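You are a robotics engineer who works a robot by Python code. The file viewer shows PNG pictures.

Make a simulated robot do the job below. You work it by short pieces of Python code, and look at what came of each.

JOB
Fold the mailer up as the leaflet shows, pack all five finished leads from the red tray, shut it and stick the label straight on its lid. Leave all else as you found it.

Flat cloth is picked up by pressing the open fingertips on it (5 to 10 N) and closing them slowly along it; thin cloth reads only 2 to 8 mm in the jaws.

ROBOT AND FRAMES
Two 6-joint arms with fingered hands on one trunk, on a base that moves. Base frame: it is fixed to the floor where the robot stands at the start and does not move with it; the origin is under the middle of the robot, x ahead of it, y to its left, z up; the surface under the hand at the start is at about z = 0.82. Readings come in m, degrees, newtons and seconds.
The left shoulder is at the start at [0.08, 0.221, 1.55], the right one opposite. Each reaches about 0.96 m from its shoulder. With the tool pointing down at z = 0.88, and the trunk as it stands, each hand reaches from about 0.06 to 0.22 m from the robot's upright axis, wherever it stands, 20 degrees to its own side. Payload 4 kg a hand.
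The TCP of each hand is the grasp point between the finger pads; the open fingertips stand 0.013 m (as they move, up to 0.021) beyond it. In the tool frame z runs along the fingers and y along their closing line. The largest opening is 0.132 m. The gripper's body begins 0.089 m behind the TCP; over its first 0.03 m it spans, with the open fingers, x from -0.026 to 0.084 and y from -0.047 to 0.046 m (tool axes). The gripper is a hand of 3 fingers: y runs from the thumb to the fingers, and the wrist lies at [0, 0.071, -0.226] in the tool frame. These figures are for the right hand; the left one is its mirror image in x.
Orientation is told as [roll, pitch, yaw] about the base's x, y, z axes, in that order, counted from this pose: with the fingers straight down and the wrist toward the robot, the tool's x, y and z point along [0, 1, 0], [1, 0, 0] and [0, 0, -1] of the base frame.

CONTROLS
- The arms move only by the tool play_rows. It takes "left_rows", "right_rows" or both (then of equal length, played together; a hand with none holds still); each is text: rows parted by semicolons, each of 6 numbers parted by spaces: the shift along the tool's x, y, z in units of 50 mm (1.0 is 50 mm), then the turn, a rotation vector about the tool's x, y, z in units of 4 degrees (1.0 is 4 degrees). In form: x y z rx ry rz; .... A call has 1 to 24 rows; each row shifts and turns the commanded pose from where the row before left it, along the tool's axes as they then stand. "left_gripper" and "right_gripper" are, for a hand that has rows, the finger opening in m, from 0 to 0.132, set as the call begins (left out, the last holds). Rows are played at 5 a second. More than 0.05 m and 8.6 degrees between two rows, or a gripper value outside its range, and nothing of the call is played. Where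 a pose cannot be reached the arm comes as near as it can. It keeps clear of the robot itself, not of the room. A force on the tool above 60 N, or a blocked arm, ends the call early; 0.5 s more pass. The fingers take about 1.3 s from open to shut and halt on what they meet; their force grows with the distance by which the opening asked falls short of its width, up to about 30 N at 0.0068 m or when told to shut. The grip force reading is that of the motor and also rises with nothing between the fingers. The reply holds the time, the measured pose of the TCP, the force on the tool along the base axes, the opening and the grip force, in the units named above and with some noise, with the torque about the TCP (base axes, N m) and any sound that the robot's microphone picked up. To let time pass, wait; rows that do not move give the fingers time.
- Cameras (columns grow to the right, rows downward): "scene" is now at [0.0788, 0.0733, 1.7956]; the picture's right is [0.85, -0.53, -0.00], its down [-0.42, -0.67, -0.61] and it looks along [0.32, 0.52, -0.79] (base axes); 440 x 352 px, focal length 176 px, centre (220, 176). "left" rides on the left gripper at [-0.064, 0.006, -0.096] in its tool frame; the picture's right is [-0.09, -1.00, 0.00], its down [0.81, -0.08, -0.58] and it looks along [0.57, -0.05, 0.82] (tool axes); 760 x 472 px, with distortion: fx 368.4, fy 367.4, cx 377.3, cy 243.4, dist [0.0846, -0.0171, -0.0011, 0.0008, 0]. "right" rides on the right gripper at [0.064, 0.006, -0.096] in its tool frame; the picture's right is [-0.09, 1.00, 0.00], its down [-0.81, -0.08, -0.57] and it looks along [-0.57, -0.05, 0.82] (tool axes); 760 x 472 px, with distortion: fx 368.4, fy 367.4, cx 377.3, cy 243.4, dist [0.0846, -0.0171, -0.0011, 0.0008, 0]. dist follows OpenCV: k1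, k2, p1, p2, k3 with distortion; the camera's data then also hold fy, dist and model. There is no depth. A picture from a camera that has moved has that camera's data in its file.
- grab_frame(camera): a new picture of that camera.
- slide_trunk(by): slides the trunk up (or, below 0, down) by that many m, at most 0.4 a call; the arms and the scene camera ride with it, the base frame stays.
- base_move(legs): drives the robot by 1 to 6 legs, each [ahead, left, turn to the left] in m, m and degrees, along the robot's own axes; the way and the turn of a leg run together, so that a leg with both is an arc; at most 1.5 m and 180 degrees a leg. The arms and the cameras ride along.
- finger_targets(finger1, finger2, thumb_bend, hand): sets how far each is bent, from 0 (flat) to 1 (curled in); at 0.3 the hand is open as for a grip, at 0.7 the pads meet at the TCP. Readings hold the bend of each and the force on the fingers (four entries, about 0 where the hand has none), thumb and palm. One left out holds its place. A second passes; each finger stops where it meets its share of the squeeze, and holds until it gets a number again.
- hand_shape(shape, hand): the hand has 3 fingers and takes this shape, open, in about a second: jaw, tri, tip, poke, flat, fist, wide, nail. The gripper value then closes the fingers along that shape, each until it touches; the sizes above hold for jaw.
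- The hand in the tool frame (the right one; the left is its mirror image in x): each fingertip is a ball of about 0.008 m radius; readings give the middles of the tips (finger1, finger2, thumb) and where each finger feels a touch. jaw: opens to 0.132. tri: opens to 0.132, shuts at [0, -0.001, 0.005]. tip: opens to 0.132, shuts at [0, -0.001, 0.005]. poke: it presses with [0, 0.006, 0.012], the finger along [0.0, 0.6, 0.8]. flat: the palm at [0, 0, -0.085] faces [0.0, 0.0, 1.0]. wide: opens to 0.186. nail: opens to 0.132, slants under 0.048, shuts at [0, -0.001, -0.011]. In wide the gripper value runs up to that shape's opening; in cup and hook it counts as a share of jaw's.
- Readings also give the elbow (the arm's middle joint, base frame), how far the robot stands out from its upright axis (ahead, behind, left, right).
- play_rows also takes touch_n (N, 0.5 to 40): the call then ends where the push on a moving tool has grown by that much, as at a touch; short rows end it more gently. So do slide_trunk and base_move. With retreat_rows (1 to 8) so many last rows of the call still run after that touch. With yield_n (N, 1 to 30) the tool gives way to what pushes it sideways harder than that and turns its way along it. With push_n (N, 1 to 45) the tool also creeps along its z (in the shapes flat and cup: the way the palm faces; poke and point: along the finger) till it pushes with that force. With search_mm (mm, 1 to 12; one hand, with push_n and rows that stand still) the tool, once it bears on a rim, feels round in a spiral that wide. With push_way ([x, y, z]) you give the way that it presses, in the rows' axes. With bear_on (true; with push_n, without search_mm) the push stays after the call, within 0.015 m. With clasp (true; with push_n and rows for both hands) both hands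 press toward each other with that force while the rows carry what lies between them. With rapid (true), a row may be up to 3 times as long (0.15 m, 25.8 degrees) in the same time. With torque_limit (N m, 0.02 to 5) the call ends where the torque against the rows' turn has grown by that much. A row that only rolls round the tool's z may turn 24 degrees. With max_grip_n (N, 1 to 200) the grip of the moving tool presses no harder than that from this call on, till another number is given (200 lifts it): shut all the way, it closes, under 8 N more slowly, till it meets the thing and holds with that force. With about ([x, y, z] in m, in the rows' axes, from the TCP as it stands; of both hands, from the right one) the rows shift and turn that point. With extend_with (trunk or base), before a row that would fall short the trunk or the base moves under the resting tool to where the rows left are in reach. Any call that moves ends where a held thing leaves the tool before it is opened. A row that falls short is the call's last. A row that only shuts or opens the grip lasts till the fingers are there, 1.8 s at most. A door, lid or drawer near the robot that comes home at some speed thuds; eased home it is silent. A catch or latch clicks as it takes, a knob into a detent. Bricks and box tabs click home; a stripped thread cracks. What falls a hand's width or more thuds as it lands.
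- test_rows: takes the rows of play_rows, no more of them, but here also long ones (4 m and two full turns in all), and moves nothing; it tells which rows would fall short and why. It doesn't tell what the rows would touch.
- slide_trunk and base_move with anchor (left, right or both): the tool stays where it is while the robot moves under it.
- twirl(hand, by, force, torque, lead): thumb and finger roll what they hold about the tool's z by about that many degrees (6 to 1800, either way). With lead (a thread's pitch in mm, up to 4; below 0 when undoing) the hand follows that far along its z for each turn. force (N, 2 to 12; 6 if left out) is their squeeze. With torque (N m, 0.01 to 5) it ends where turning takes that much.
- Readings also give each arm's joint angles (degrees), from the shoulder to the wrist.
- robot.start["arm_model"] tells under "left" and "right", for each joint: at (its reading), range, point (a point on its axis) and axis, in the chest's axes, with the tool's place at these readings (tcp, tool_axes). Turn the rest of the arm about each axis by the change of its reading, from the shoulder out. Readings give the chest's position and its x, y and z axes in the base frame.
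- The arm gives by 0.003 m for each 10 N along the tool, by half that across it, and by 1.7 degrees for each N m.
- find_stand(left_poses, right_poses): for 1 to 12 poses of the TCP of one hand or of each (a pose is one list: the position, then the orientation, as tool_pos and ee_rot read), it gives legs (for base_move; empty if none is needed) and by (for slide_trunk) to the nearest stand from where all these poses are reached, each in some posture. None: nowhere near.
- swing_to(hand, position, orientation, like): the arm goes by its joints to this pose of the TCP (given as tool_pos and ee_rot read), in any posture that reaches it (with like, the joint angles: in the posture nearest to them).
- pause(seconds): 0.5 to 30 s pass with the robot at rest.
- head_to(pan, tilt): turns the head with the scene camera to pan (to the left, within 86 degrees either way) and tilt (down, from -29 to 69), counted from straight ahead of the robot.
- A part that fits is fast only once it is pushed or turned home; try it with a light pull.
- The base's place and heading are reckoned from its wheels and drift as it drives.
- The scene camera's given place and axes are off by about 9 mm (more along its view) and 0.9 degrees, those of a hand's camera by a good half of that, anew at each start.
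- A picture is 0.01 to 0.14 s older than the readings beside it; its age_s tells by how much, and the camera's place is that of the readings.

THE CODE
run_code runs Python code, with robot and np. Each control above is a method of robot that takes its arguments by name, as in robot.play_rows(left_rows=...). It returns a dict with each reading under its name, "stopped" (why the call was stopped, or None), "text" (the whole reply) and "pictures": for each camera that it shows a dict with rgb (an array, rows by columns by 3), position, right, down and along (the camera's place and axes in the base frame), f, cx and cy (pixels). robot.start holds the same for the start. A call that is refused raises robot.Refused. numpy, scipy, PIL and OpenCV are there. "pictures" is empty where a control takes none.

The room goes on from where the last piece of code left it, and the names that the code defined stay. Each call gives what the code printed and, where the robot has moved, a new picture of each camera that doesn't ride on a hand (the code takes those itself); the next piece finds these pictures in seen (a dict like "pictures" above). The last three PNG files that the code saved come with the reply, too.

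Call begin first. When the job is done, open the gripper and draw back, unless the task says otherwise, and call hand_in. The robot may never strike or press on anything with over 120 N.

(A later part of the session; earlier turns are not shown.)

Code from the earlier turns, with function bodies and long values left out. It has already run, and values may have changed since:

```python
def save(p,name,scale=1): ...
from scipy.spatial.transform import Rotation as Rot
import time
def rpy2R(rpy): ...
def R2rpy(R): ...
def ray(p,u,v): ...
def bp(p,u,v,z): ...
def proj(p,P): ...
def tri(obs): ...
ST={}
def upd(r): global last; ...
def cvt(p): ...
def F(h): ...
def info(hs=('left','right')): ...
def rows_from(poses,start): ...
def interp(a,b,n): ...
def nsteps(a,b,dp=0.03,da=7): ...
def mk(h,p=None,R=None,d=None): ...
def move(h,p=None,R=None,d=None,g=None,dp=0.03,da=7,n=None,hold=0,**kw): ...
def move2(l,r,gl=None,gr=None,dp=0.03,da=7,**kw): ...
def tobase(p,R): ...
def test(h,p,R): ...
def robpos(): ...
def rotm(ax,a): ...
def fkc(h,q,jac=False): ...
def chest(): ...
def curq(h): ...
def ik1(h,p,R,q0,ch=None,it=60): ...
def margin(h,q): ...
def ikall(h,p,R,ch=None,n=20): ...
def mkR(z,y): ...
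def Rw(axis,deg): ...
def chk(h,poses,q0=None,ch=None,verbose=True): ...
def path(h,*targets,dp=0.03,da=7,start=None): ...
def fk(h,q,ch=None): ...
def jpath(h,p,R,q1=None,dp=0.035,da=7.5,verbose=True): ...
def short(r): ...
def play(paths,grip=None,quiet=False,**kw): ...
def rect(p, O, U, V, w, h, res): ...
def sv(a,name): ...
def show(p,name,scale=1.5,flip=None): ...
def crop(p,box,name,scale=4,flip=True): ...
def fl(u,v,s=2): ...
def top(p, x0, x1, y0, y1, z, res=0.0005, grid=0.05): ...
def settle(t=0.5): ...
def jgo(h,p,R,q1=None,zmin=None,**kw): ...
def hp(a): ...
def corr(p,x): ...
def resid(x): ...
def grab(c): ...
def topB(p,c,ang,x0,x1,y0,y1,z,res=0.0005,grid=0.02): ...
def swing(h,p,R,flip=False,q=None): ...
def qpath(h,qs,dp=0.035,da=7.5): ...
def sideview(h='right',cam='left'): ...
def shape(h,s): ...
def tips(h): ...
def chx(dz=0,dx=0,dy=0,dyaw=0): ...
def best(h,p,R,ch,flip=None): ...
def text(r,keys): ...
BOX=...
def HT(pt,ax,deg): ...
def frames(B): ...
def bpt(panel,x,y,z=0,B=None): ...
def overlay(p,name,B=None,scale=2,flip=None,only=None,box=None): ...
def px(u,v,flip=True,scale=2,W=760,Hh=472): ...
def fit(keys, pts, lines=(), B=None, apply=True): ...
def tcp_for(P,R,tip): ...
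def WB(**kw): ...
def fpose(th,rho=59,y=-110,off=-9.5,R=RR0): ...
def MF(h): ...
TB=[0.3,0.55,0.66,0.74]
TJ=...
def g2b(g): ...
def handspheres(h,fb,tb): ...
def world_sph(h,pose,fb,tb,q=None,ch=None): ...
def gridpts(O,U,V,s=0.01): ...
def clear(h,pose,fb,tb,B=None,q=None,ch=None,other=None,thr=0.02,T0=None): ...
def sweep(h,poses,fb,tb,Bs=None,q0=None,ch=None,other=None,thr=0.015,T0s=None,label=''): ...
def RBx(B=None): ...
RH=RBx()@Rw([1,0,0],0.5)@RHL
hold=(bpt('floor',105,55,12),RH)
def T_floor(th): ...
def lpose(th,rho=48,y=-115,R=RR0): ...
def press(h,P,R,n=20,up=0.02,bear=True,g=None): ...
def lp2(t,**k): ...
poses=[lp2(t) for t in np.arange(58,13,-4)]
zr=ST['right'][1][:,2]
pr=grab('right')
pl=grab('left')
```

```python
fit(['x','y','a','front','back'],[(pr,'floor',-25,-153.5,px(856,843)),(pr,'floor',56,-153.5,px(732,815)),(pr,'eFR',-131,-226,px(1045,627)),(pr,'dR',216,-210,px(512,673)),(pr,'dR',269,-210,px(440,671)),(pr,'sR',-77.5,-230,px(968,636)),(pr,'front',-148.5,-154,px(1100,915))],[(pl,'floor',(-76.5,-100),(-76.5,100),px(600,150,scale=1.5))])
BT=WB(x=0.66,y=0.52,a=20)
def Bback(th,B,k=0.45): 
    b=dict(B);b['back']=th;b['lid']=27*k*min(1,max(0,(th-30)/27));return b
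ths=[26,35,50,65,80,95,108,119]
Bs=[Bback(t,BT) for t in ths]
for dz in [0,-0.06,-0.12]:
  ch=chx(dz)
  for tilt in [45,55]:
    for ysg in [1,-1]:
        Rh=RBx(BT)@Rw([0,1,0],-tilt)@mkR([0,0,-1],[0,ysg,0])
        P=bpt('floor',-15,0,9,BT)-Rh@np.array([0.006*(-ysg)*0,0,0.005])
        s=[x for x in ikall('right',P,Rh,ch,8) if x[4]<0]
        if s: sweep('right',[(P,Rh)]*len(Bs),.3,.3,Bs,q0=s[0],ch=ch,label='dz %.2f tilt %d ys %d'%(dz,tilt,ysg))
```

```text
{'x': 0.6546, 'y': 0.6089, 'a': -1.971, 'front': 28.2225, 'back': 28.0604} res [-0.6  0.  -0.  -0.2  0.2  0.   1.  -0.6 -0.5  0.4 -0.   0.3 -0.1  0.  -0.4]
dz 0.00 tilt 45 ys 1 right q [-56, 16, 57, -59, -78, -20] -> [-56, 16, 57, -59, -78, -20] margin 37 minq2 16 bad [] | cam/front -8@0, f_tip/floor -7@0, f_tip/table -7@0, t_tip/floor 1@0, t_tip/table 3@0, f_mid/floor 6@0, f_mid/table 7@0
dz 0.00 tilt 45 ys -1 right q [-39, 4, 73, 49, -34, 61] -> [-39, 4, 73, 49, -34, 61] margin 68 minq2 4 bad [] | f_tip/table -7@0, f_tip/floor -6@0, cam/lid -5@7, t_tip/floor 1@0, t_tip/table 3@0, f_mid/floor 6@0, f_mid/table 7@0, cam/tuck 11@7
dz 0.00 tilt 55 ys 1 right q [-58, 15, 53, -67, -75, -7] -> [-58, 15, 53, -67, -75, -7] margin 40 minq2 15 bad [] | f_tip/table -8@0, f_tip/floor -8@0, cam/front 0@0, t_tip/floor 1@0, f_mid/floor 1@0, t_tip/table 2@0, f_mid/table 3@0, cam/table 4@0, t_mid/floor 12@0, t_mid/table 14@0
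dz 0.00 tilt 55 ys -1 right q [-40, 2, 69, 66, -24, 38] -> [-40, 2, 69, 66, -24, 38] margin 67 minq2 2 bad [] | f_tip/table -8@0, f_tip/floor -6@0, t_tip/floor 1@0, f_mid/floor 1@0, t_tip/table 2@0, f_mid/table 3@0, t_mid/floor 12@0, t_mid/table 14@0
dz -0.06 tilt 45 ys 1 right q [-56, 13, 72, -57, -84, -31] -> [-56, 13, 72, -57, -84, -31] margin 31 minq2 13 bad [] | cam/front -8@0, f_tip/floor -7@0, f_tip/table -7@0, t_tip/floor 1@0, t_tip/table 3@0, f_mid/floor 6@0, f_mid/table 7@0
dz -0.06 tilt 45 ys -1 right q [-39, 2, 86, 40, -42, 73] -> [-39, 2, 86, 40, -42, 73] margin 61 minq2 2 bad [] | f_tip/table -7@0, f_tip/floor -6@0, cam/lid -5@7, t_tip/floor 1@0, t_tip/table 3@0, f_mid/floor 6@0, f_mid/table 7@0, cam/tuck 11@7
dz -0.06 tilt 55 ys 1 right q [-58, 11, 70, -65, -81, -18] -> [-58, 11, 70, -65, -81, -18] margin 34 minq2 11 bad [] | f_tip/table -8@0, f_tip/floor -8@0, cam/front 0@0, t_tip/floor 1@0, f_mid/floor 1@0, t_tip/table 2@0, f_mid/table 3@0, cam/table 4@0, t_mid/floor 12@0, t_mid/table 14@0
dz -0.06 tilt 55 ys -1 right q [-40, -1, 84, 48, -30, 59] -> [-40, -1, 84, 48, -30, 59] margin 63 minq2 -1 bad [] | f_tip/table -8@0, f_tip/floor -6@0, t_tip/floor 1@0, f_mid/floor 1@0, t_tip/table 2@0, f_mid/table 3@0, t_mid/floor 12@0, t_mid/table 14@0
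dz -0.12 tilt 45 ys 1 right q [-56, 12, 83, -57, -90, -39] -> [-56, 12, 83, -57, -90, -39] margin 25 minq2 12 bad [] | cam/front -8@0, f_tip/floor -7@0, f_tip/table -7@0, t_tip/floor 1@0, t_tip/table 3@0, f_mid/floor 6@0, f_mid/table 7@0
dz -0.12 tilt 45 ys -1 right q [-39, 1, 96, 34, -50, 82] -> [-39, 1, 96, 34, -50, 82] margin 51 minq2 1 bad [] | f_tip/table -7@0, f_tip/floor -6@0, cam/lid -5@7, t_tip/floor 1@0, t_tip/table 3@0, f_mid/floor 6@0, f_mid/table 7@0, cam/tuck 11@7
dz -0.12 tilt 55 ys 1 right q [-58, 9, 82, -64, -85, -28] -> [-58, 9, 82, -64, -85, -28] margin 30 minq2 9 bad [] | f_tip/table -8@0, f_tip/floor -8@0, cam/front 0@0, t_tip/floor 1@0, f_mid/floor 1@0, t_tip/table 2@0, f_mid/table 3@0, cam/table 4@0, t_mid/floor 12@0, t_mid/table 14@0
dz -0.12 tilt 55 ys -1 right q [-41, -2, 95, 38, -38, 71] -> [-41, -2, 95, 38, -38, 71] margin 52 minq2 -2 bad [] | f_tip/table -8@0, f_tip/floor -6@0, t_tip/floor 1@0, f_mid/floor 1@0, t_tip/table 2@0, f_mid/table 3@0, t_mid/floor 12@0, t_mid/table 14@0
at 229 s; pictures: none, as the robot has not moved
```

```python
TIPS=np.array([[0.012,0.074,0.0048],[-0.012,0.074,0.0048],[0,-0.075,0.0038]])
def holdpose(x,y,tilt,ysg,B,side=0):
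    R=RBx(B)@Rw([0,1,0],-tilt)@mkR([0,0,-1],[0,ysg,0]);ax=RBx(B)[:,0]
    def f(a):
        z=(TIPS@(Rw(ax,a)@R).T)[:,2];return min(z[0],z[1])-z[2]
    from scipy.optimize import brentq
    R=Rw(ax,brentq(f,-15,15))@R
    W=TIPS@R.T;lo=W[0] if W[0,2]<W[1,2] else W[1]
    if tilt==0: lo=(W[0]+W[1])/2
    return bpt('floor',x,y,8.8,B)-(lo+W[2])/2,R
def slerp(Ra,Rb,t): return Ra@Rot.from_rotvec(Rot.from_matrix(Ra.T@Rb).as_rotvec()*t).as_matrix()
def thumbtip(tb): return np.array([0,np.interp(tb,TB,TJ[:,4]),np.interp(tb,TB,TJ[:,5])])
def evalpath(h,poses,fb,tb,Bs,ch,other,ignore,q0=None):
    if q0 is None:
        s=[x for x in ikall(h,*poses[0],ch,5) if x[4]<0]
        if not s: return None
        q0=s[0]
    q=q0;wm=999;cl=1;ck=None;mq2=99
    for ps,B in zip(poses,Bs):
        q,e=ik1(h,*ps,q,ch,30)
        if e>1.5e-3: return None
        wm=min(wm,margin(h,q),abs(q[4])+5);mq2=min(mq2,q[1])
        for k,v in clear(h,ps,fb,tb,B,q,ch,other,0.03).items():
            if any(k.startswith(i) for i in ignore): 
                if v>-0.002: continue
            if v<cl: cl,ck=v,k
    return dict(cl=cl,ck=ck,wm=wm,mq2=mq2,q0=q0,q1=q)
ch=chx(-0.06)
hp_=holdpose(-15,0,55,-1,BT);qh=[x for x in ikall('right',*hp_,ch) if x[4]<0][0];oth=world_sph('right',hp_,.3,.3,qh,ch)
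rs=np.random.RandomState(1);out=[];t0=time.time()
ths=[26,55,85,119];Bs=[Bback(t,BT) for t in ths]
def Rside(B,down,fwd,roll,s=1):
    # tool z points toward -s*y_box, 'down' below level, 'fwd' toward +x_box; roll 0: fingers up, +: fingers toward the robot
    z=np.array([np.sin(np.radians(fwd))*np.cos(np.radians(down)),-s*np.cos(np.radians(fwd))*np.cos(np.radians(down)),-np.sin(np.radians(down))])
    R=mkR(z,[0,0,1]);R=Rw(z,s*roll)@R
    return RBx(B)@R
print(Rside(WB(a=0),0,0,90)[:,1])
while time.time()-t0<40:
    a=(rs.uniform(0,45),rs.uniform(-20,30),rs.uniform(-30,70));b=(rs.uniform(10,60),rs.uniform(-40,20),rs.uniform(20,130))
    Ra,Rb=Rside(BT,*a),Rside(BT,*b)
    poses=[]
    for t,B in zip(ths,Bs):
        u=(t-26)/93;R=slerp(Ra,Rb,u);poses.append((tcp_for(bpt('lid',215-20*u,168-20*u,-9.5,B),R,thumbtip(0.66)),R))
    e=evalpath('left',poses,.3,.66,Bs,ch,oth,['t_tip/dL','t_tip/lid','t_mid/dL'])
    if e: out.append((min(e['cl']*1000,20)+min(e['wm'],20),np.round(a),np.round(b),e))
out.sort(key=lambda x:-x[0]);print(len(out))
for o in out[:8]: print(round(o[0]),o[1],o[2],{k:(np.round(v,3) if k!='ck' else v) for k,v in o[3].items()})
```

```text
[-1.  0.  0.]
127
17 [28. -8. 47.] [15. -7. 30.] {'cl': np.float64(0.002), 'ck': 'f_tip/lid', 'wm': np.float64(14.943), 'mq2': np.float64(5.921), 'q0': array([  33.222,   37.276,   40.185,   42.278,  -65.471, -157.057]), 'q1': array([  39.043,    5.921,   91.623,   42.623,  -93.768, -128.971])}
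17 [34. -3. 50.] [34. -8. 23.] {'cl': np.float64(0.001), 'ck': 't_prox/dL', 'wm': np.float64(15.833), 'mq2': np.float64(5.852), 'q0': array([  31.817,   30.215,   54.772,   35.193,  -64.485, -149.196]), 'q1': array([  31.15 ,    5.852,  102.281,   21.796,  -99.167, -120.385])}
16 [22.  4. 50.] [30. 14. 24.] {'cl': np.float64(-0.004), 'ck': 't_prox/dL', 'wm': np.float64(21.402), 'mq2': np.float64(-3.549), 'q0': array([  34.896,   28.989,   50.22 ,   48.104,  -60.7  , -150.598]), 'q1': array([  32.709,   -3.549,  110.965,   21.234,  -90.636, -101.079])}
14 [27.  1. 52.] [19.  2. 46.] {'cl': np.float64(-0.006), 'ck': 'f_mid/dL', 'wm': np.float64(20.619), 'mq2': np.float64(-1.802), 'q0': array([  33.636,   29.286,   52.76 ,   42.767,  -61.998, -151.381]), 'q1': array([  39.998,   -1.802,  100.472,   44.59 ,  -80.955, -136.577])}
14 [39.  2. 48.] [33. -1. 35.] {'cl': np.float64(-0.006), 'ck': 'f_tip/lid', 'wm': np.float64(24.872), 'mq2': np.float64(0.656), 'q0': array([  29.486,   26.063,   64.275,   24.831,  -64.58 , -138.202]), 'q1': array([  33.19 ,    0.656,  106.555,   25.732,  -90.128, -123.492])}
14 [ 35. -14.  32.] [11. -8. 20.] {'cl': np.float64(-0.002), 'ck': 'f_mid/lid', 'wm': np.float64(15.851), 'mq2': np.float64(9.002), 'q0': array([  29.932,   40.675,   39.526,   26.909,  -70.875, -142.677]), 'q1': array([  39.171,    9.002,   85.959,   43.075,  -99.149, -122.436])}
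13 [ 31. -11.  14.] [39. 19. 42.] {'cl': np.float64(-0.007), 'ck': 'f_mid/lid', 'wm': np.float64(23.005), 'mq2': np.float64(-8.217), 'q0': array([  29.797,   47.547,   26.354,   22.61 ,  -73.494, -126.365]), 'q1': array([  27.773,   -8.217,  117.498,   11.993,  -80.052, -108.174])}
13 [28. -4. 16.] [32. 10. 67.] {'cl': np.float64(-0.007), 'ck': 'f_prox/dL', 'wm': np.float64(23.592), 'mq2': np.float64(-8.724), 'q0': array([  31.191,   41.631,   35.793,   26.043,  -75.039, -121.569]), 'q1': array([  36.625,   -8.724,  110.707,   39.122,  -67.66 , -148.408])}
at 229 s; pictures: none, as the robot has not moved
```

```python
def pushposes(a,b,ths,Bs,tb=0.66):
    Ra,Rb=Rside(Bs[0],*a),Rside(Bs[0],*b);poses=[]
    for t,B in zip(ths,Bs):
        u=np.clip((t-26)/93,0,1);R=slerp(Ra,Rb,u);poses.append((tcp_for(bpt('lid',215-20*u,172-20*u,-9.5,B),R,thumbtip(tb)),R))
    return poses
out=[];t0=time.time()
while time.time()-t0<45:
    a=(rs.uniform(0,45),rs.uniform(-20,30),rs.uniform(-60,50));b=(rs.uniform(10,70),rs.uniform(-40,10),rs.uniform(-60,70))
    e=evalpath('left',pushposes(a,b,ths,Bs),1.0,.66,Bs,ch,oth,['t_tip/dL','t_tip/lid'])
    if e: out.append((min(e['cl']*1000,20)*2+min(e['wm'],20),np.round(a),np.round(b),e))
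out.sort(key=lambda x:-x[0]);print(len(out))
for o in out[:8]: print(round(o[0]),o[1],o[2],{k:(np.round(v,3) if k!='ck' else v) for k,v in o[3].items()})
```

```text
111
13 [11. 29. 16.] [26. -5. 26.] {'cl': np.float64(-0.003), 'ck': 'f_mid/dL', 'wm': np.float64(18.963), 'mq2': np.float64(4.631), 'q0': array([ 34.744,  19.867,  62.806,  38.947, -65.246, -95.85 ]), 'q1': array([  35.666,    4.631,   99.605,   30.552,  -96.037, -121.557])}
11 [10. 30. 30.] [ 13. -21.  46.] {'cl': np.float64(-0.004), 'ck': 'f_mid/dL', 'wm': np.float64(18.763), 'mq2': np.float64(12.855), 'q0': array([  34.456,   16.306,   65.99 ,   41.938,  -55.48 , -107.109]), 'q1': array([  39.444,   12.855,   78.779,   52.737,  -95.688, -153.237])}
10 [  4.  25. -17.] [42.  8. 39.] {'cl': np.float64(-0.004), 'ck': 't_mid/dL', 'wm': np.float64(18.724), 'mq2': np.float64(-3.195), 'q0': array([ 37.556,  38.585,  26.218,  49.298, -78.705, -90.371]), 'q1': array([  28.664,   -3.195,  114.088,   13.849,  -86.898, -116.91 ])}
7 [31. 13. 25.] [23. -4. 43.] {'cl': np.float64(-0.007), 'ck': 'f_mid/dL', 'wm': np.float64(27.803), 'mq2': np.float64(1.502), 'q0': array([  30.638,   26.429,   62.759,   21.45 ,  -72.842, -107.787]), 'q1': array([  38.8  ,    1.502,   99.412,   40.805,  -86.389, -137.15 ])}
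5 [34. 23. -3.] [ 14. -18.  49.] {'cl': np.float64(-0.007), 'ck': 'f_mid/dL', 'wm': np.float64(18.343), 'mq2': np.float64(10.047), 'q0': array([ 28.986,  29.173,  60.876,  15.988, -88.101, -74.095]), 'q1': array([  40.245,   10.047,   82.775,   53.589,  -92.557, -153.657])}
4 [38. -8. 23.] [59. -0. 45.] {'cl': np.float64(-0.008), 'ck': 'f_mid/dL', 'wm': np.float64(21.023), 'mq2': np.float64(-1.161), 'q0': array([  28.785,   37.522,   47.296,   18.447,  -75.297, -126.562]), 'q1': array([  20.523,   -1.161,  116.144,    0.971,  -88.102, -128.005])}
3 [13. 11. 13.] [ 21. -15.  42.] {'cl': np.float64(-0.009), 'ck': 'f_prox/dL', 'wm': np.float64(22.222), 'mq2': np.float64(7.702), 'q0': array([  35.703,   35.774,   37.87 ,   40.82 ,  -72.325, -114.804]), 'q1': array([  38.233,    7.702,   91.121,   43.752,  -92.778, -144.587])}
3 [24. 16. 38.] [ 22. -19.  52.] {'cl': np.float64(-0.007), 'ck': 'f_prox/dL', 'wm': np.float64(16.032), 'mq2': np.float64(8.654), 'q0': array([  33.084,   22.328,   64.038,   32.761,  -62.575, -120.086]), 'q1': array([  38.72 ,    8.654,   88.604,   49.07 ,  -91.58 , -155.968])}
at 229 s; pictures: none, as the robot has not moved
```

```python
def contact_pose(h,R,fb,tb,panel,x,y,B,sign,which,pen=0.0):
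    # place the tip ball 'which' nearest the panel on its side 'sign' (-1 outer, +1 inner) at panel point x,y
    C,r,n=handspheres(h,fb,tb);idx=[i for i in range(len(n)) if n[i] in which and r[i]<0.00801]
    T=frames(B)[panel];nn=T[:3,2]*sign
    W=C[idx]@R.T;i=np.argmin(W@nn)
    return (bpt(panel,x,y,sign*(8.8-pen),B)-W[i],R)
def cands(h,fb,tb,panel,xy,B,sign,which,ign,ch,other,N=600,flip=False,zmax=0.1,minc=0.003,seed=0):
    Rs=Rot.random(N,random_state=seed).as_matrix();out=[]
    for R in Rs:
        if R[2,2]>zmax: continue
        ps=contact_pose(h,R,fb,tb,panel,*xy,B,sign,which)
        c=clear(h,ps,fb,tb,B,None,None,other,minc)
        if any(not(any(k.startswith(i) for i in ign) and v>-0.0015) for k,v in c.items()): continue
        s=[x for x in ikall(h,*ps,ch,3) if (x[4]>0)==flip and margin(h,x)>8 and x[1]>-20]
        if not s: continue
        c=clear(h,ps,fb,tb,B,s[0],ch,other,0.03)
        cl=min([v for k,v in c.items() if not any(k.startswith(i) for i in ign)]+[0.03])
        if cl>minc: out.append((cl,s[0],ps))
    return out
t0=time.time()
for name,fb,tb,which,ign in [('flat','flat',0,['f_tip'],['f_tip/dL','f_tip/lid']),('fingers',0.6,0.3,['f_tip'],['f_tip/dL','f_tip/lid']),('thumb',0.3,0.66,['t_tip'],['t_tip/dL','t_tip/lid'])]:
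    for t,B,xy in zip(ths,Bs,[(235,180),(230,175),(215,165),(205,160)]):
        o=cands('left',fb,tb,'lid',xy,B,-1,which,ign,ch,oth,N=1200)
        o.sort(key=lambda x:-x[0])
        print(name,t,len(o),round(time.time()-t0))
        for c in o[:3]: print('   ',round(c[0]*1000),c[1].round(0),'z',(RBx(BT).T@c[2][1][:,2]).round(2),'y',(RBx(BT).T@c[2][1][:,1]).round(2))
```

```text
flat 26 0 4
flat 55 0 19
flat 85 13 40
    15 [  21.   60.   12.   -4.  -95. -139.] z [-0.75 -0.39 -0.54] y [-0.28 -0.56  0.78]
    14 [  13.   51.   33.   14. -102.  146.] z [-0.72  0.27 -0.64] y [-0.35  0.64  0.68]
    13 [  14.   49.   38.   14. -102.  151.] z [-0.72  0.23 -0.66] y [-0.43  0.6   0.68]
flat 119 39 67
    17 [  24.   24.   79.   15. -104. -155.] z [-0.59 -0.47 -0.66] y [-0.68 -0.15  0.71]
    14 [  32.   20.   79.   26. -102. -143.] z [-0.44 -0.74 -0.52] y [-0.57 -0.22  0.79]
    13 [  28.   19.   85.   55. -103.  153.] z [-0.5  -0.42 -0.75] y [-0.66  0.75  0.02]
fingers 26 0 74
fingers 55 0 84
fingers 85 4 100
    8 [  20.   53.   25.   -4. -102. -139.] z [-0.75 -0.39 -0.54] y [-0.28 -0.56  0.78]
    6 [  13.   48.   37.   14. -103.  147.] z [-0.72  0.27 -0.64] y [-0.35  0.64  0.68]
    4 [  14.   46.   42.   14. -103.  151.] z [-0.72  0.23 -0.66] y [-0.43  0.6   0.68]
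fingers 119 18 117
    12 [  24.   22.   80.   15. -103. -155.] z [-0.59 -0.47 -0.66] y [-0.68 -0.15  0.71]
    10 [  23.    6.  108.   -9. -104. -105.] z [ 0.04 -0.5  -0.86] y [-0.22 -0.85  0.48]
    10 [ 37.  -1. 105.  21. -94. -96.] z [ 0.27 -0.82 -0.5 ] y [-0.09 -0.54  0.84]
thumb 26 4 126
    4 [ 37.  41.  27.  44. -76. -97.] z [ 0.35 -0.92 -0.14] y [ 0.16 -0.09  0.98]
    4 [  35.   25.   58.   39.  -63. -109.] z [ 0.38 -0.89 -0.24] y [-0.32 -0.37  0.87]
    4 [  35.   29.   52.   36.  -70. -106.] z [ 0.31 -0.91 -0.28] y [-0.21 -0.35  0.91]
thumb 55 18 139
    15 [  25.   45.   48.   15.  -95. -158.] z [-0.59 -0.47 -0.66] y [-0.68 -0.15  0.71]
    14 [  35.   39.   46.   44.  -89. -153.] z [-0.36 -0.88 -0.32] y [-0.67  0.    0.74]
    13 [  30.   41.   51.   25.  -95. -144.] z [-0.44 -0.74 -0.52] y [-0.57 -0.22  0.79]
thumb 85 33 157
    19 [  39.   34.   40.   82. -100.  147.] z [-0.51 -0.82 -0.24] y [-0.82  0.56 -0.16]
    18 [  31.   28.   73.   55. -104.  149.] z [-0.5  -0.42 -0.75] y [-0.66  0.75  0.02]
    17 [  27.   27.   81.   38. -103.  162.] z [-0.52 -0.28 -0.81] y [-0.75  0.6   0.28]
thumb 119 36 174
    20 [  39.   16.   76.   77. -106.  134.] z [-0.42 -0.67 -0.61] y [-0.59  0.71 -0.38]
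    20 [ 41.  10.  84.  76. -98. 140.] z [-0.31 -0.72 -0.62] y [-0.73  0.59 -0.34]
    18 [ 44.  -1.  97.  76. -84. 138.] z [-0.02 -0.76 -0.65] y [-0.81  0.39 -0.43]
at 229 s; pictures: none, as the robot has not moved
```

```python
def slide_box(h,Bt,n=9,dp=0.008,da=3,**kw):
    T0=frames(BOX)['floor'];p0,Ra=ST[h];N=max(1,int(np.ceil(max(np.hypot(Bt['x']-BOX['x'],Bt['y']-BOX['y'])/dp,abs(Bt['a']-BOX['a'])/da))))
    poses=[]
    for i in range(1,N+1):
        B=WB(**{k:BOX[k]+(Bt[k]-BOX[k])*i/N for k in 'xya'});D=frames(B)['floor']@np.linalg.inv(T0)
        poses.append((D[:3,:3]@p0+D[:3,3],D[:3,:3]@Ra))
    q,wm,bad=chk(h,poses);assert not bad
    r=play({h:poses+[poses[-1]]*2},push_n=n,**kw)
    BOX.update({k:Bt[k] for k in 'xya'});return r
slide_box('left',BT)
move('left',d=[0,0,0.03],dp=0.006,quiet=True)
move('left',d=[0,0,0.09],quiet=True)
settle();pr=grab('right');overlay(pr,'r.png');pl=grab('left');overlay(pl,'l.png')
```

```text
left end q [  4.   8.  79.  39. -78. 100.] margin 19.8 bad []
left p [0.6642 0.5541 0.8337] rpy [ -0.2  -0.2 109.5] F [-0.6  1.7 10.9] gap 0.1316 gf 0.0 ff [1.8, 1.9, 0.0, 0.1, 6.7, 0.0] q [4.0, 7.4, 0.0, 80.2, 39.1, -78.3, 100.2]
at 235 s; pictures: scene, r.png, l.png
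```

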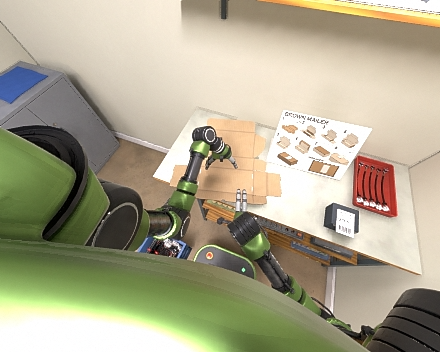

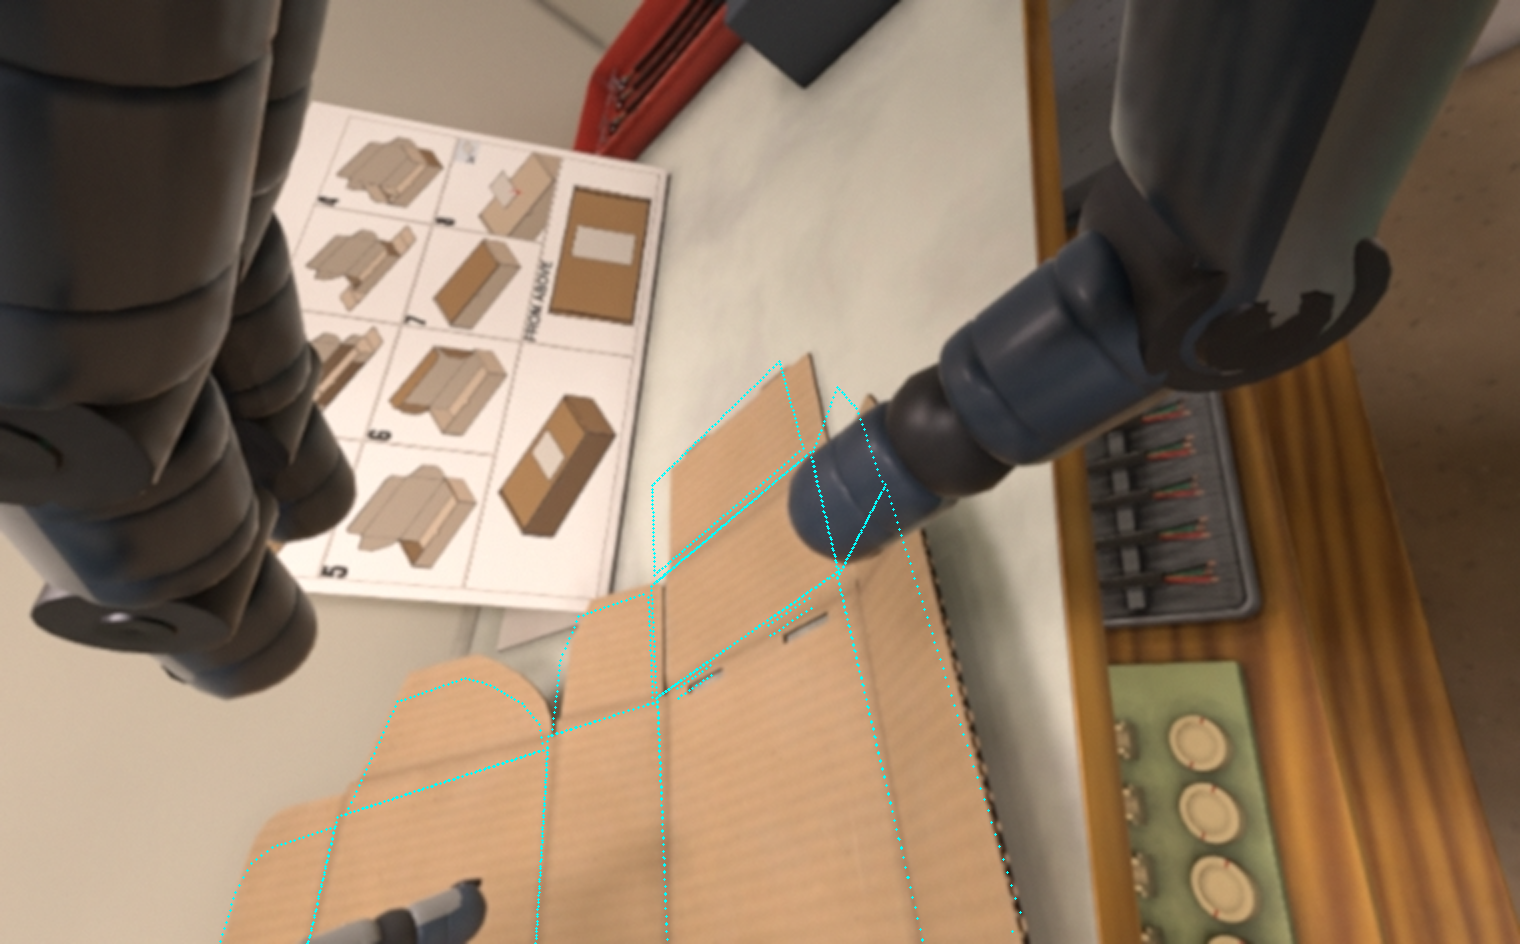

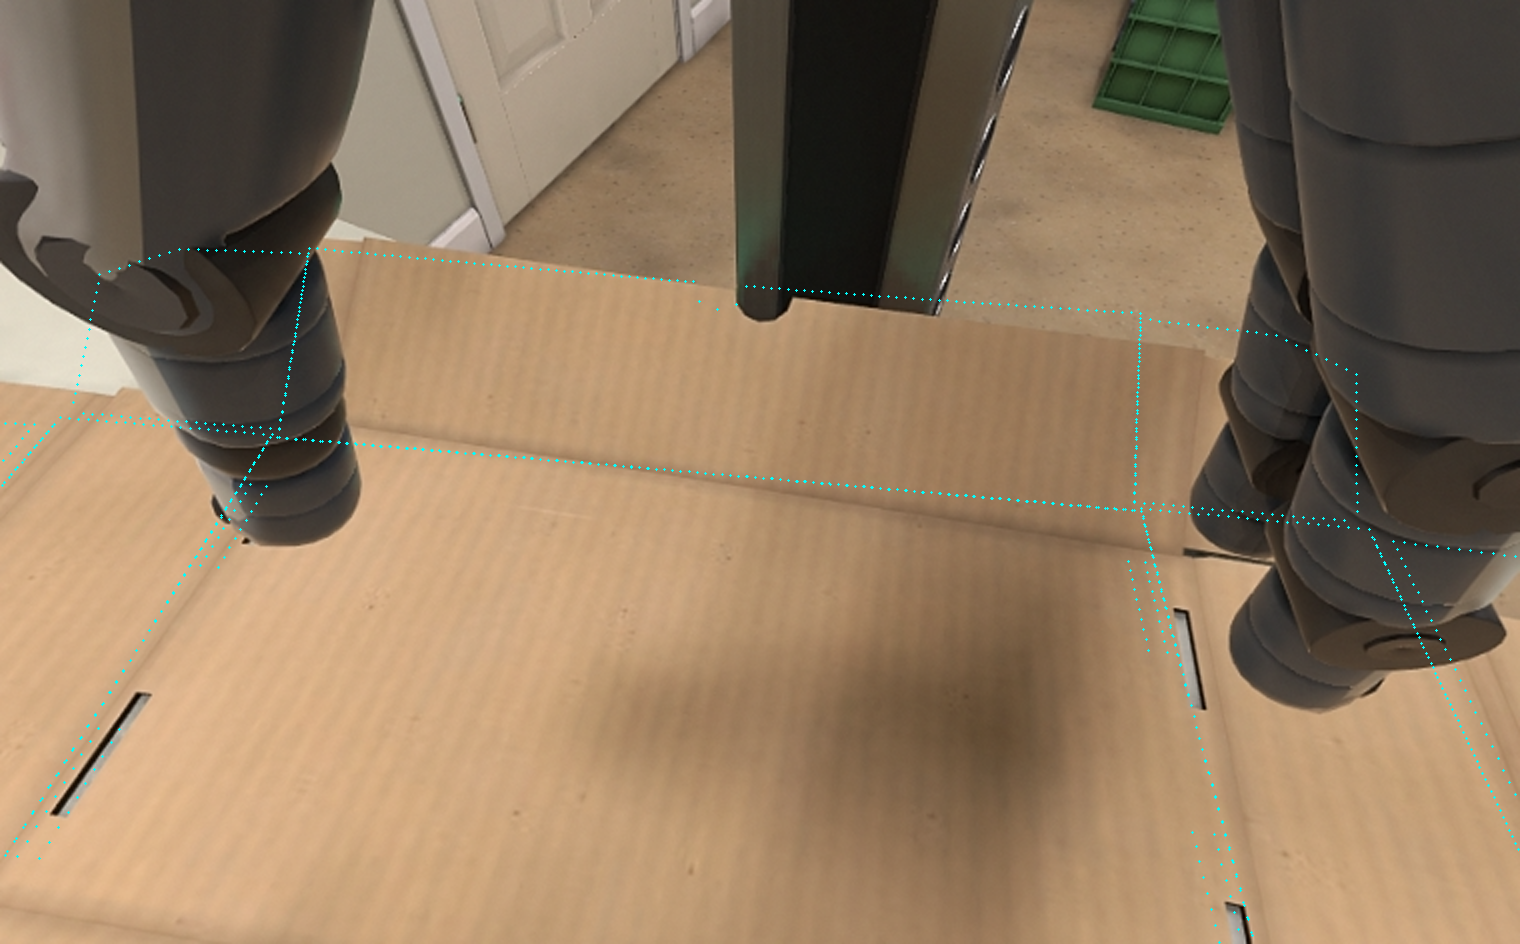

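```python
fit(['x','y','a','front','back'],[(pl,'floor',25,-153.5,px(137,693)),(pl,'floor',56,-153.5,px(51,814)),(pl,'floor',-56,153.5,px(1187,610)),(pl,'floor',-25,153.5,px(1205,708)),(pl,'front',-148.5,154,px(1204,350)),(pl,'front',-148.5,-154,px(366,238)),(pr,'iR',-70.5,-307.5,px(809,354)),(pr,'dR',269,-210,px(408,675)),(pr,'dR',216,-210,px(478,656))])
BT=dict(BOX)
ch=chx(-0.06)
hp_=holdpose(-18,5,55,-1,BT);qh=[x for x in ikall('right',*hp_,ch) if x[4]<0][0];oth=world_sph('right',hp_,.3,.3,qh,ch)
KT=[22,55,85,119];KXY=np.array([(235,182),(225,175),(215,165),(200,160)])
KR=[RBx(BT)@mkR(z,y) for z,y in [((0.33,-0.91,-0.24),(-0.25,-0.33,0.9)),((-0.2,-0.92,-0.33),(-0.65,-0.1,0.74)),((-0.45,-0.8,-0.35),(-0.8,0.5,0.0)),((-0.3,-0.72,-0.62),(-0.73,0.59,-0.34))]]
def Bb2(t,B=None):
    b=Bback(t,B or BT,0.5);u=min(1,max(0,(t-28)/27));b['dL']=u*np.interp(t,KT,[15,12,8,5]);return b
def lidpose(t,KR=None,tb=0.66,tip=None):
    KR=KR or KRb
    i=min(max(np.searchsorted(KT,t)-1,0),len(KT)-2);u=np.clip((t-KT[i])/(KT[i+1]-KT[i]),0,1)
    R=slerp(KR[i],KR[i+1],u);xy=KXY[i]*(1-u)+KXY[i+1]*u
    return (tcp_for(bpt('dL',xy[0],xy[1],-9.3,Bb2(t)),R,thumbtip(tb) if tip is None else tip),R)
tt=[22,28,40,55,70,85,102,119]
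def score(KR):
    e=evalpath('left',[lidpose(t,KR) for t in tt],.3,.66,[Bb2(max(t,28)) for t in tt],ch,oth,['t_tip/dL','t_tip/lid'],q0=np.array([35,29,52,-144,70,74.]))
    return (-99,None) if e is None else (min(e['cl']*1000,12)*2+min(e['wm'],18),e)
KRb=KR;sb,eb=score(KRb);print(sb,eb);t0=time.time()
while time.time()-t0<30:
    K2=list(KRb);i=rs.randint(4);K2[i]=Rot.from_rotvec(rs.normal(0,0.1,3)).as_matrix()@K2[i]
    s_,e=score(K2)
    if s_>=sb: KRb,sb,eb=K2,s_,e
print(sb,eb)
tt=list(np.arange(16,120,4))
sweep('left',[lidpose(t) for t in tt],.3,.66,[Bb2(max(t,28)) for t in tt],q0=eb['q0'],ch=ch,other=oth,thr=0.02)
sweep('right',[hp_]*len(tt),.3,.3,[Bb2(max(t,28)) for t in tt],q0=qh,ch=ch,thr=0.025)
```

```text
{'x': 0.661, 'y': 0.5268, 'a': 15.2799, 'front': 28.7913, 'back': 27.8658} res [ 0.4 -0.6 -0.2 -0.1 -1.  -0.2 -1.1  0.2  0.9  0.7 -0.1  1.   1.1  0.8 -1.1  1.   0.6  0.6]
25.6995184406001 {'cl': np.float64(0.005699906773627609), 'ck': 't_mid/dL', 'wm': 14.299704893344881, 'mq2': np.float64(15.631425810763641), 'q0': array([  35.,   29.,   52., -144.,   70.,   74.]), 'q1': array([  39.8616,   15.6314,   76.2926, -104.9292,  100.7003,  -43.7469])}
36.13841414927835 {'cl': np.float64(0.009069207074639173), 'ck': 't_mid/dL', 'wm': 19.62133788411619, 'mq2': np.float64(10.097702025969125), 'q0': array([  35.,   29.,   52., -144.,   70.,   74.]), 'q1': array([ 45.0065,  10.0977,  73.4532, -90.4547,  92.6487, -45.6329])}
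 left q [35, 30, 34, -115, 48, 59] -> [45, 10, 73, -89, 91, -44] margin 21 minq2 10 bad [] | cam/eBL -7@0, t_prox/table -6@0, t_mid/table -5@0, palm/table -2@0, cam/table -2@0, t_tip/dL 1@12, t_tip/lid 8@25, t_mid/dL 9@3, neck/table 12@0, cam/sL 12@0, t_tip/table 15@0, cam/pL 15@0, cam/iL 16@0
 right q [-46, 1, 83, 28, -26, 79] -> [-46, 1, 83, 28, -26, 79] margin 61 minq2 1 bad [] | f_tip/floor 0@0, t_tip/floor 0@0, f_tip/table 1@0, t_tip/table 1@0, f_mid/floor 11@0, t_mid/floor 12@0, f_mid/table 12@0, t_mid/table 13@0, cam/lid 23@25, palm/front 24@0, cam/tuck 24@25
at 235 s; pictures: none, as the robot has not moved
```

```python
print(curq('left'))
pa=qpath('left',[[10,3,105,39,-85,103],[40,3,108,35,-65,100],[42,3,108,-20,-25,95],[42,3,108,-90,-25,90],[42,3,108,-90,25,80],[48,12,92,-115,50,59]])
sweep('left',pa,.3,.3,BOX,thr=0.05)
play({'left':pa})
shape('right','jaw')
up=(hp_[0]+np.array([0,0,0.06])-0.05*hp_[1][:,2],hp_[1])
pb=jpath('right',*up,q1=qh);sweep('right',pb,.3,.3,BOX,thr=0.05)
```

```text
[  3.7   7.6 100.   37.6 -93.8 113.3]
left n 45 min [0.5465 0.5788 0.9545] max [0.7477 1.0776 1.356 ]
 left q [7, 6, 101, 38, -89, 107] -> [48, 13, 91, -115, 50, 58] margin 26 minq2 4 bad [] | 
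!! left hand out of reach, approached as far as the arm can: row 11 (row 11: the arm can't take that pose from this posture; short by 0.018 m and 5.0 degrees)
left p [0.6334 0.9607 1.354 ] rpy [ 175.   -29.  -132.9] F [ 0.7 -0.5  0.6] gap 0.1316 gf 0.0 ff [0.1, 0.1, 0.0, 0.0, 0.1, 0.0] q [42.0, 2.3, 0.0, 108.5, -103.6, -0.6, 98.6]
right q1 [-49.  -5.  94.  18. -30.  91.] n 12 min [0.4874 0.4175 0.9281] max [0.6022 0.518  0.9884]
 right q [-57, -16, 125, -5, -96, 46] -> [-49, -5, 94, 18, -30, 91] margin 19 minq2 -16 bad [] | t_tip/front 42@6
at 245 s; pictures: scene
```

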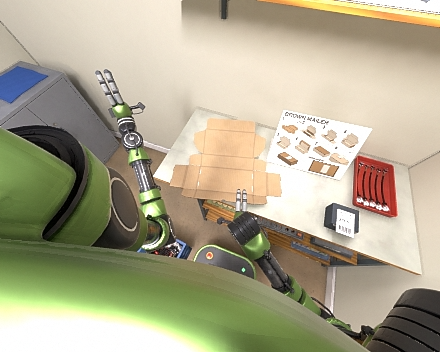

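```python
q=curq('left')
pa=qpath('left',[[q[0],q[1],q[2],q[3],28,q[5]],[48,12,95,-115,50,59]])
play({'left':pa})
upd(robot.slide_trunk(by=-0.03));info()
```

```text
left n 11 min [0.654  0.8635 1.2019] max [0.7462 0.942  1.3481]
left p [0.7447 0.8628 1.2051] rpy [ 104.5  -27.2 -128.1] F [-0.6 -0.6  0.9] gap 0.1316 gf 0.1 ff [0.0, 0.0, 0.0, 0.0, 0.0, 0.0] q [47.9, 12.2, 0.0, 95.4, -115.3, 50.3, 59.5]
left p [0.7451 0.8635 1.1757] rpy [ 104.5  -27.2 -128.1] F [ 0.  -0.7 -0.6] gap 0.1316 gf 0.2 ff [0.1, 0.0, 0.1, 0.1, 0.0, 0.0] q [47.9, 12.2, 0.0, 95.1, -115.1, 50.2, 59.2]
right p [0.4742 0.3992 0.9683] rpy [ -0.2 -50.   15.2] F [-0.3 -0.   0.1] gap 0.1314 gf 0.0 ff [0.1, 0.0, 0.0, 0.0, 0.0, 0.0] q [-58.4, -17.6, 0.0, 128.3, -7.2, -103.3, 41.5]
at 250 s; pictures: scene
```

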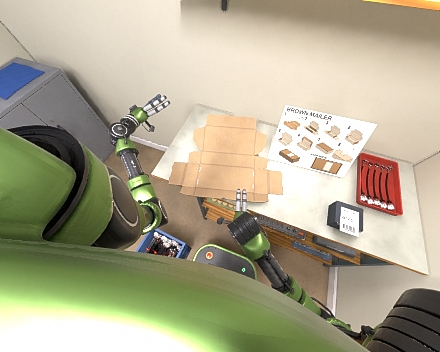

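```python
def press(h,P,R,n=20,up=0.015,bear=True,g=None):
    move(h,np.array(P)+[0,0,up],R,g=g,quiet=True)
    r=move(h,np.array(P)-[0,0,0.008],R,dp=0.004,touch_n=2,quiet=True)
    r=move(h,hold=5,push_n=n,bear_on=bear,push_way=[float(v) for v in ST[h][1].T@np.array([0,0,-1.])]);return r
pb=jpath('right',*up,q1=qh);sweep('right',pb,.3,.3,BOX,thr=0.03)
play({'right':pb})
upd(robot.slide_trunk(by=-0.03))
press('right',*hp_,n=24)
print(chest()[0],ch[0])
upd(robot.finger_targets(hand='left',thumb_bend=0.66,finger1=0.3,finger2=0.3));print(tips('left'))
p22=lidpose(23)
pre=(p22[0]+RBx(BT)@np.array([0,0.07,0.008]),p22[1])
pa=jpath('left',pre[0]+[0,0,0.06],pre[1],q1=np.array([38,28,40,-115,50,59.]));q=sweep('left',pa,.3,.66,BOX,thr=0.03)
pa2=path('left',pre,p22,start=pa[-1],dp=0.012);sweep('left',pa2,.3,.66,BOX,q0=q,thr=0.02)
```

```text
right q1 [-49.  -5.  99.  15. -34.  93.] n 13 min [0.4869 0.4155 0.9281] max [0.6022 0.518  0.9635]
 right q [-57, -16, 125, -5, -97, 46] -> [-49, -5, 99, 15, -34, 93] margin 18 minq2 -16 bad [] | t_tip/front 30@5
right p [0.6014 0.5163 0.9287] rpy [ 55.   -4.2 -74.8] F [ 0.2  0.3 -0.2] gap 0.1314 gf 0.1 ff [0.0, 0.0, 0.0, 0.0, 0.0, 0.0] q [-49.5, -6.2, 0.0, 100.7, 14.9, -34.6, 93.8]
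!! stopped in row 6 (right hand): the force on the tool changed by as much as was asked; the commanded pose now lies on the row's line, as far along as the tool got
right p [0.6407 0.5265 0.8367] rpy [ 55.7  -3.3 -74.9] F [-1.5 -1.3 23.5] gap 0.1309 gf 0.1 ff [0.0, 11.3, 0.1, 0.0, 12.2, 0.0] q [-45.5, 0.3, 0.0, 82.7, 30.1, -24.6, 76.8]
[0.1351 0.3678 1.4226] [0.1374 0.3674 1.4197]
[[-0.0124  0.074   0.0056]
 [ 0.0121  0.0736  0.0066]
 [-0.0006 -0.0161  0.0043]]
left q1 [  42.   27.   53. -124.   62.   70.] n 7 min [0.7621 0.8275 0.9582] max [0.8053 0.8638 1.1144]
 left q [47, 15, 87, -116, 51, 60] -> [42, 27, 53, -124, 62, 70] margin 40 minq2 15 bad [] | 
 left q [42, 28, 49, -122, 61, 68] -> [35, 27, 41, -117, 50, 62] margin 26 minq2 27 bad [] | cam/eBL 9@10, t_tip/dL 12@7, t_prox/table 12@10, t_mid/table 14@10, cam/table 15@10, palm/table 15@10, t_mid/dL 20@9
at 261 s; pictures: scene
```

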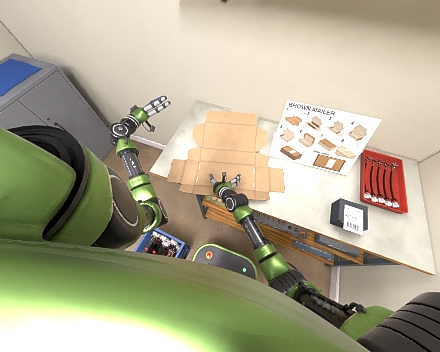

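```python
play({'left':pa},quiet=True)
move('left',*pre,dp=0.012,quiet=True)
settle();pl=grab('left');overlay(pl,'l0.png',scale=1.5)
p24=lidpose(24)
move('left',*p24,dp=0.01,touch_n=3);print(p24[0])
pl=grab('left');overlay(pl,'l.png',scale=1.5);pr=grab('right');overlay(pr,'r.png',scale=1.5)
```

```text
left p [0.8203 0.7585 0.8909] rpy [  96.5  -66.3 -135.4] F [ 0.2 -0.3  0.1] gap 0.0758 gf 0.1 ff [0.1, 0.0, 0.0, 0.1, 0.0, 0.0] q [35.2, 26.0, 0.0, 43.4, -117.3, 51.8, 60.6]
[0.8223 0.7595 0.8925]
at 268 s; pictures: scene, l0.png, l.png, r.png
```

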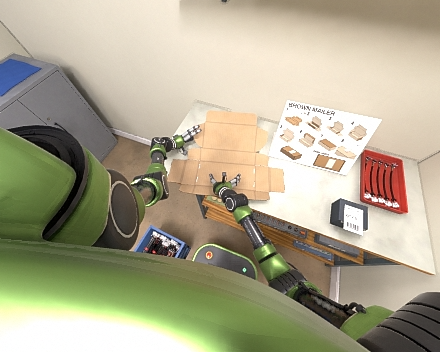

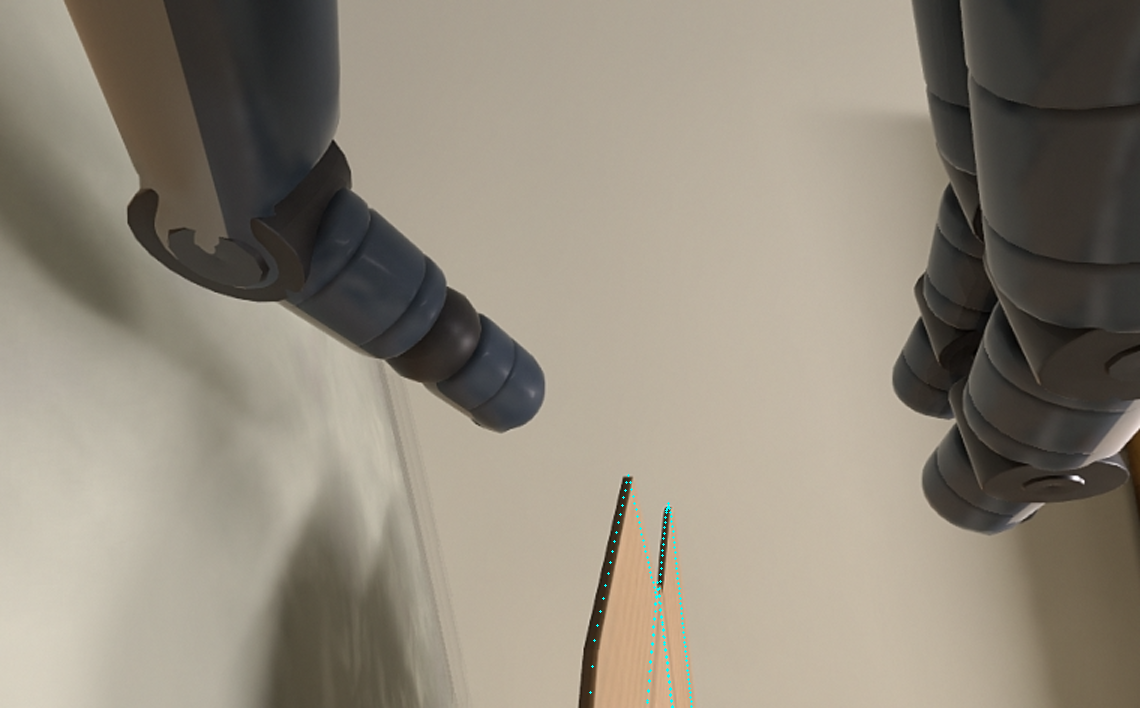

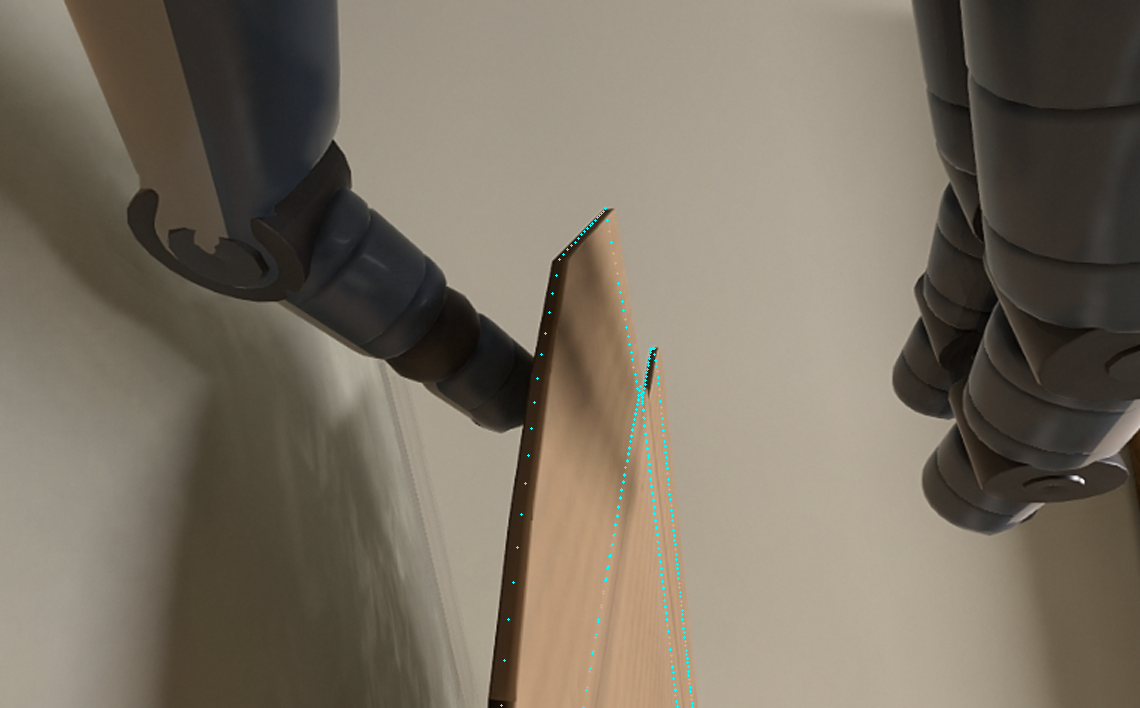

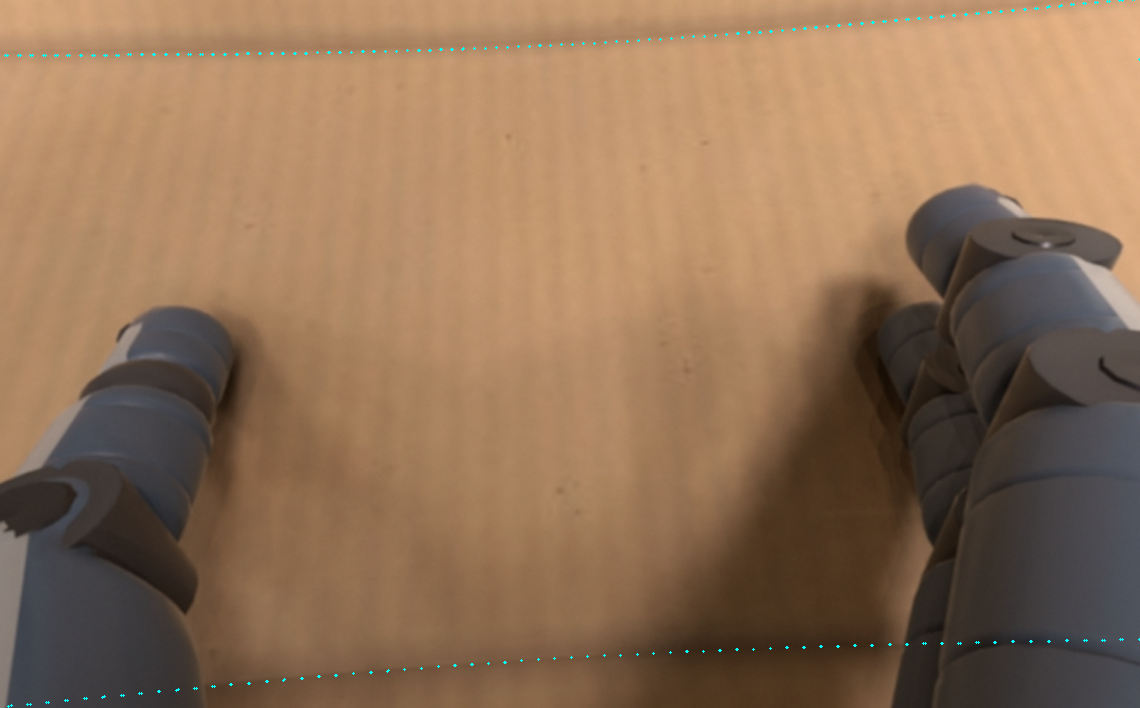

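```python
tpL=tips('left')[2]
def dense(h,poses,dp=0.02,da=6): return path(h,*poses,dp=dp,da=da)
def lidgo(t0,t1,step=3):
    ts=list(np.arange(t0,t1,step*np.sign(t1-t0))[1:])+[t1]
    ps=dense('left',[lidpose(t,tip=tpL) for t in ts])
    r=play({'left':ps+[ps[-1]]*3});print(MF('left'),MF('right'),tips('left')[2]);return r
lidgo(24,60)
pl=grab('left');overlay(pl,'l0.png',B=Bb2(60),scale=1.5)
if np.linalg.norm(MF('left'))<6:
    lidgo(60,90)
    pl=grab('left');overlay(pl,'l.png',B=Bb2(90),scale=1.5);pr=grab('right');overlay(pr,'r.png',B=Bb2(90),scale=1.5)
```

```text
left p [0.7306 0.7335 0.9621] rpy [  90.4  -17.6 -168.9] F [ 1.5  1.2 -0.4] gap 0.0726 gf 1.2 ff [0.1, 0.0, 0.1, 0.1, 2.3, 0.1] q [40.7, 30.2, 0.0, 42.9, -98.0, 78.5, -1.5]
[1.92 0.99 0.19] [-3.   -2.29 23.95] [ 0.0005 -0.013   0.0074]
left p [0.668  0.7017 0.9557] rpy [  88.1   20.5 -158.4] F [1.1 2.  1.3] gap 0.0813 gf 1.0 ff [0.0, 0.0, 0.0, 0.0, 2.0, 0.0] q [43.8, 10.4, 0.0, 65.0, -74.5, 77.6, -35.1]
[1.46 1.78 1.34] [-2.03 -1.78 23.68] [-0.0002 -0.021   0.0041]
at 275 s; pictures: scene, l0.png, l.png, r.png
```

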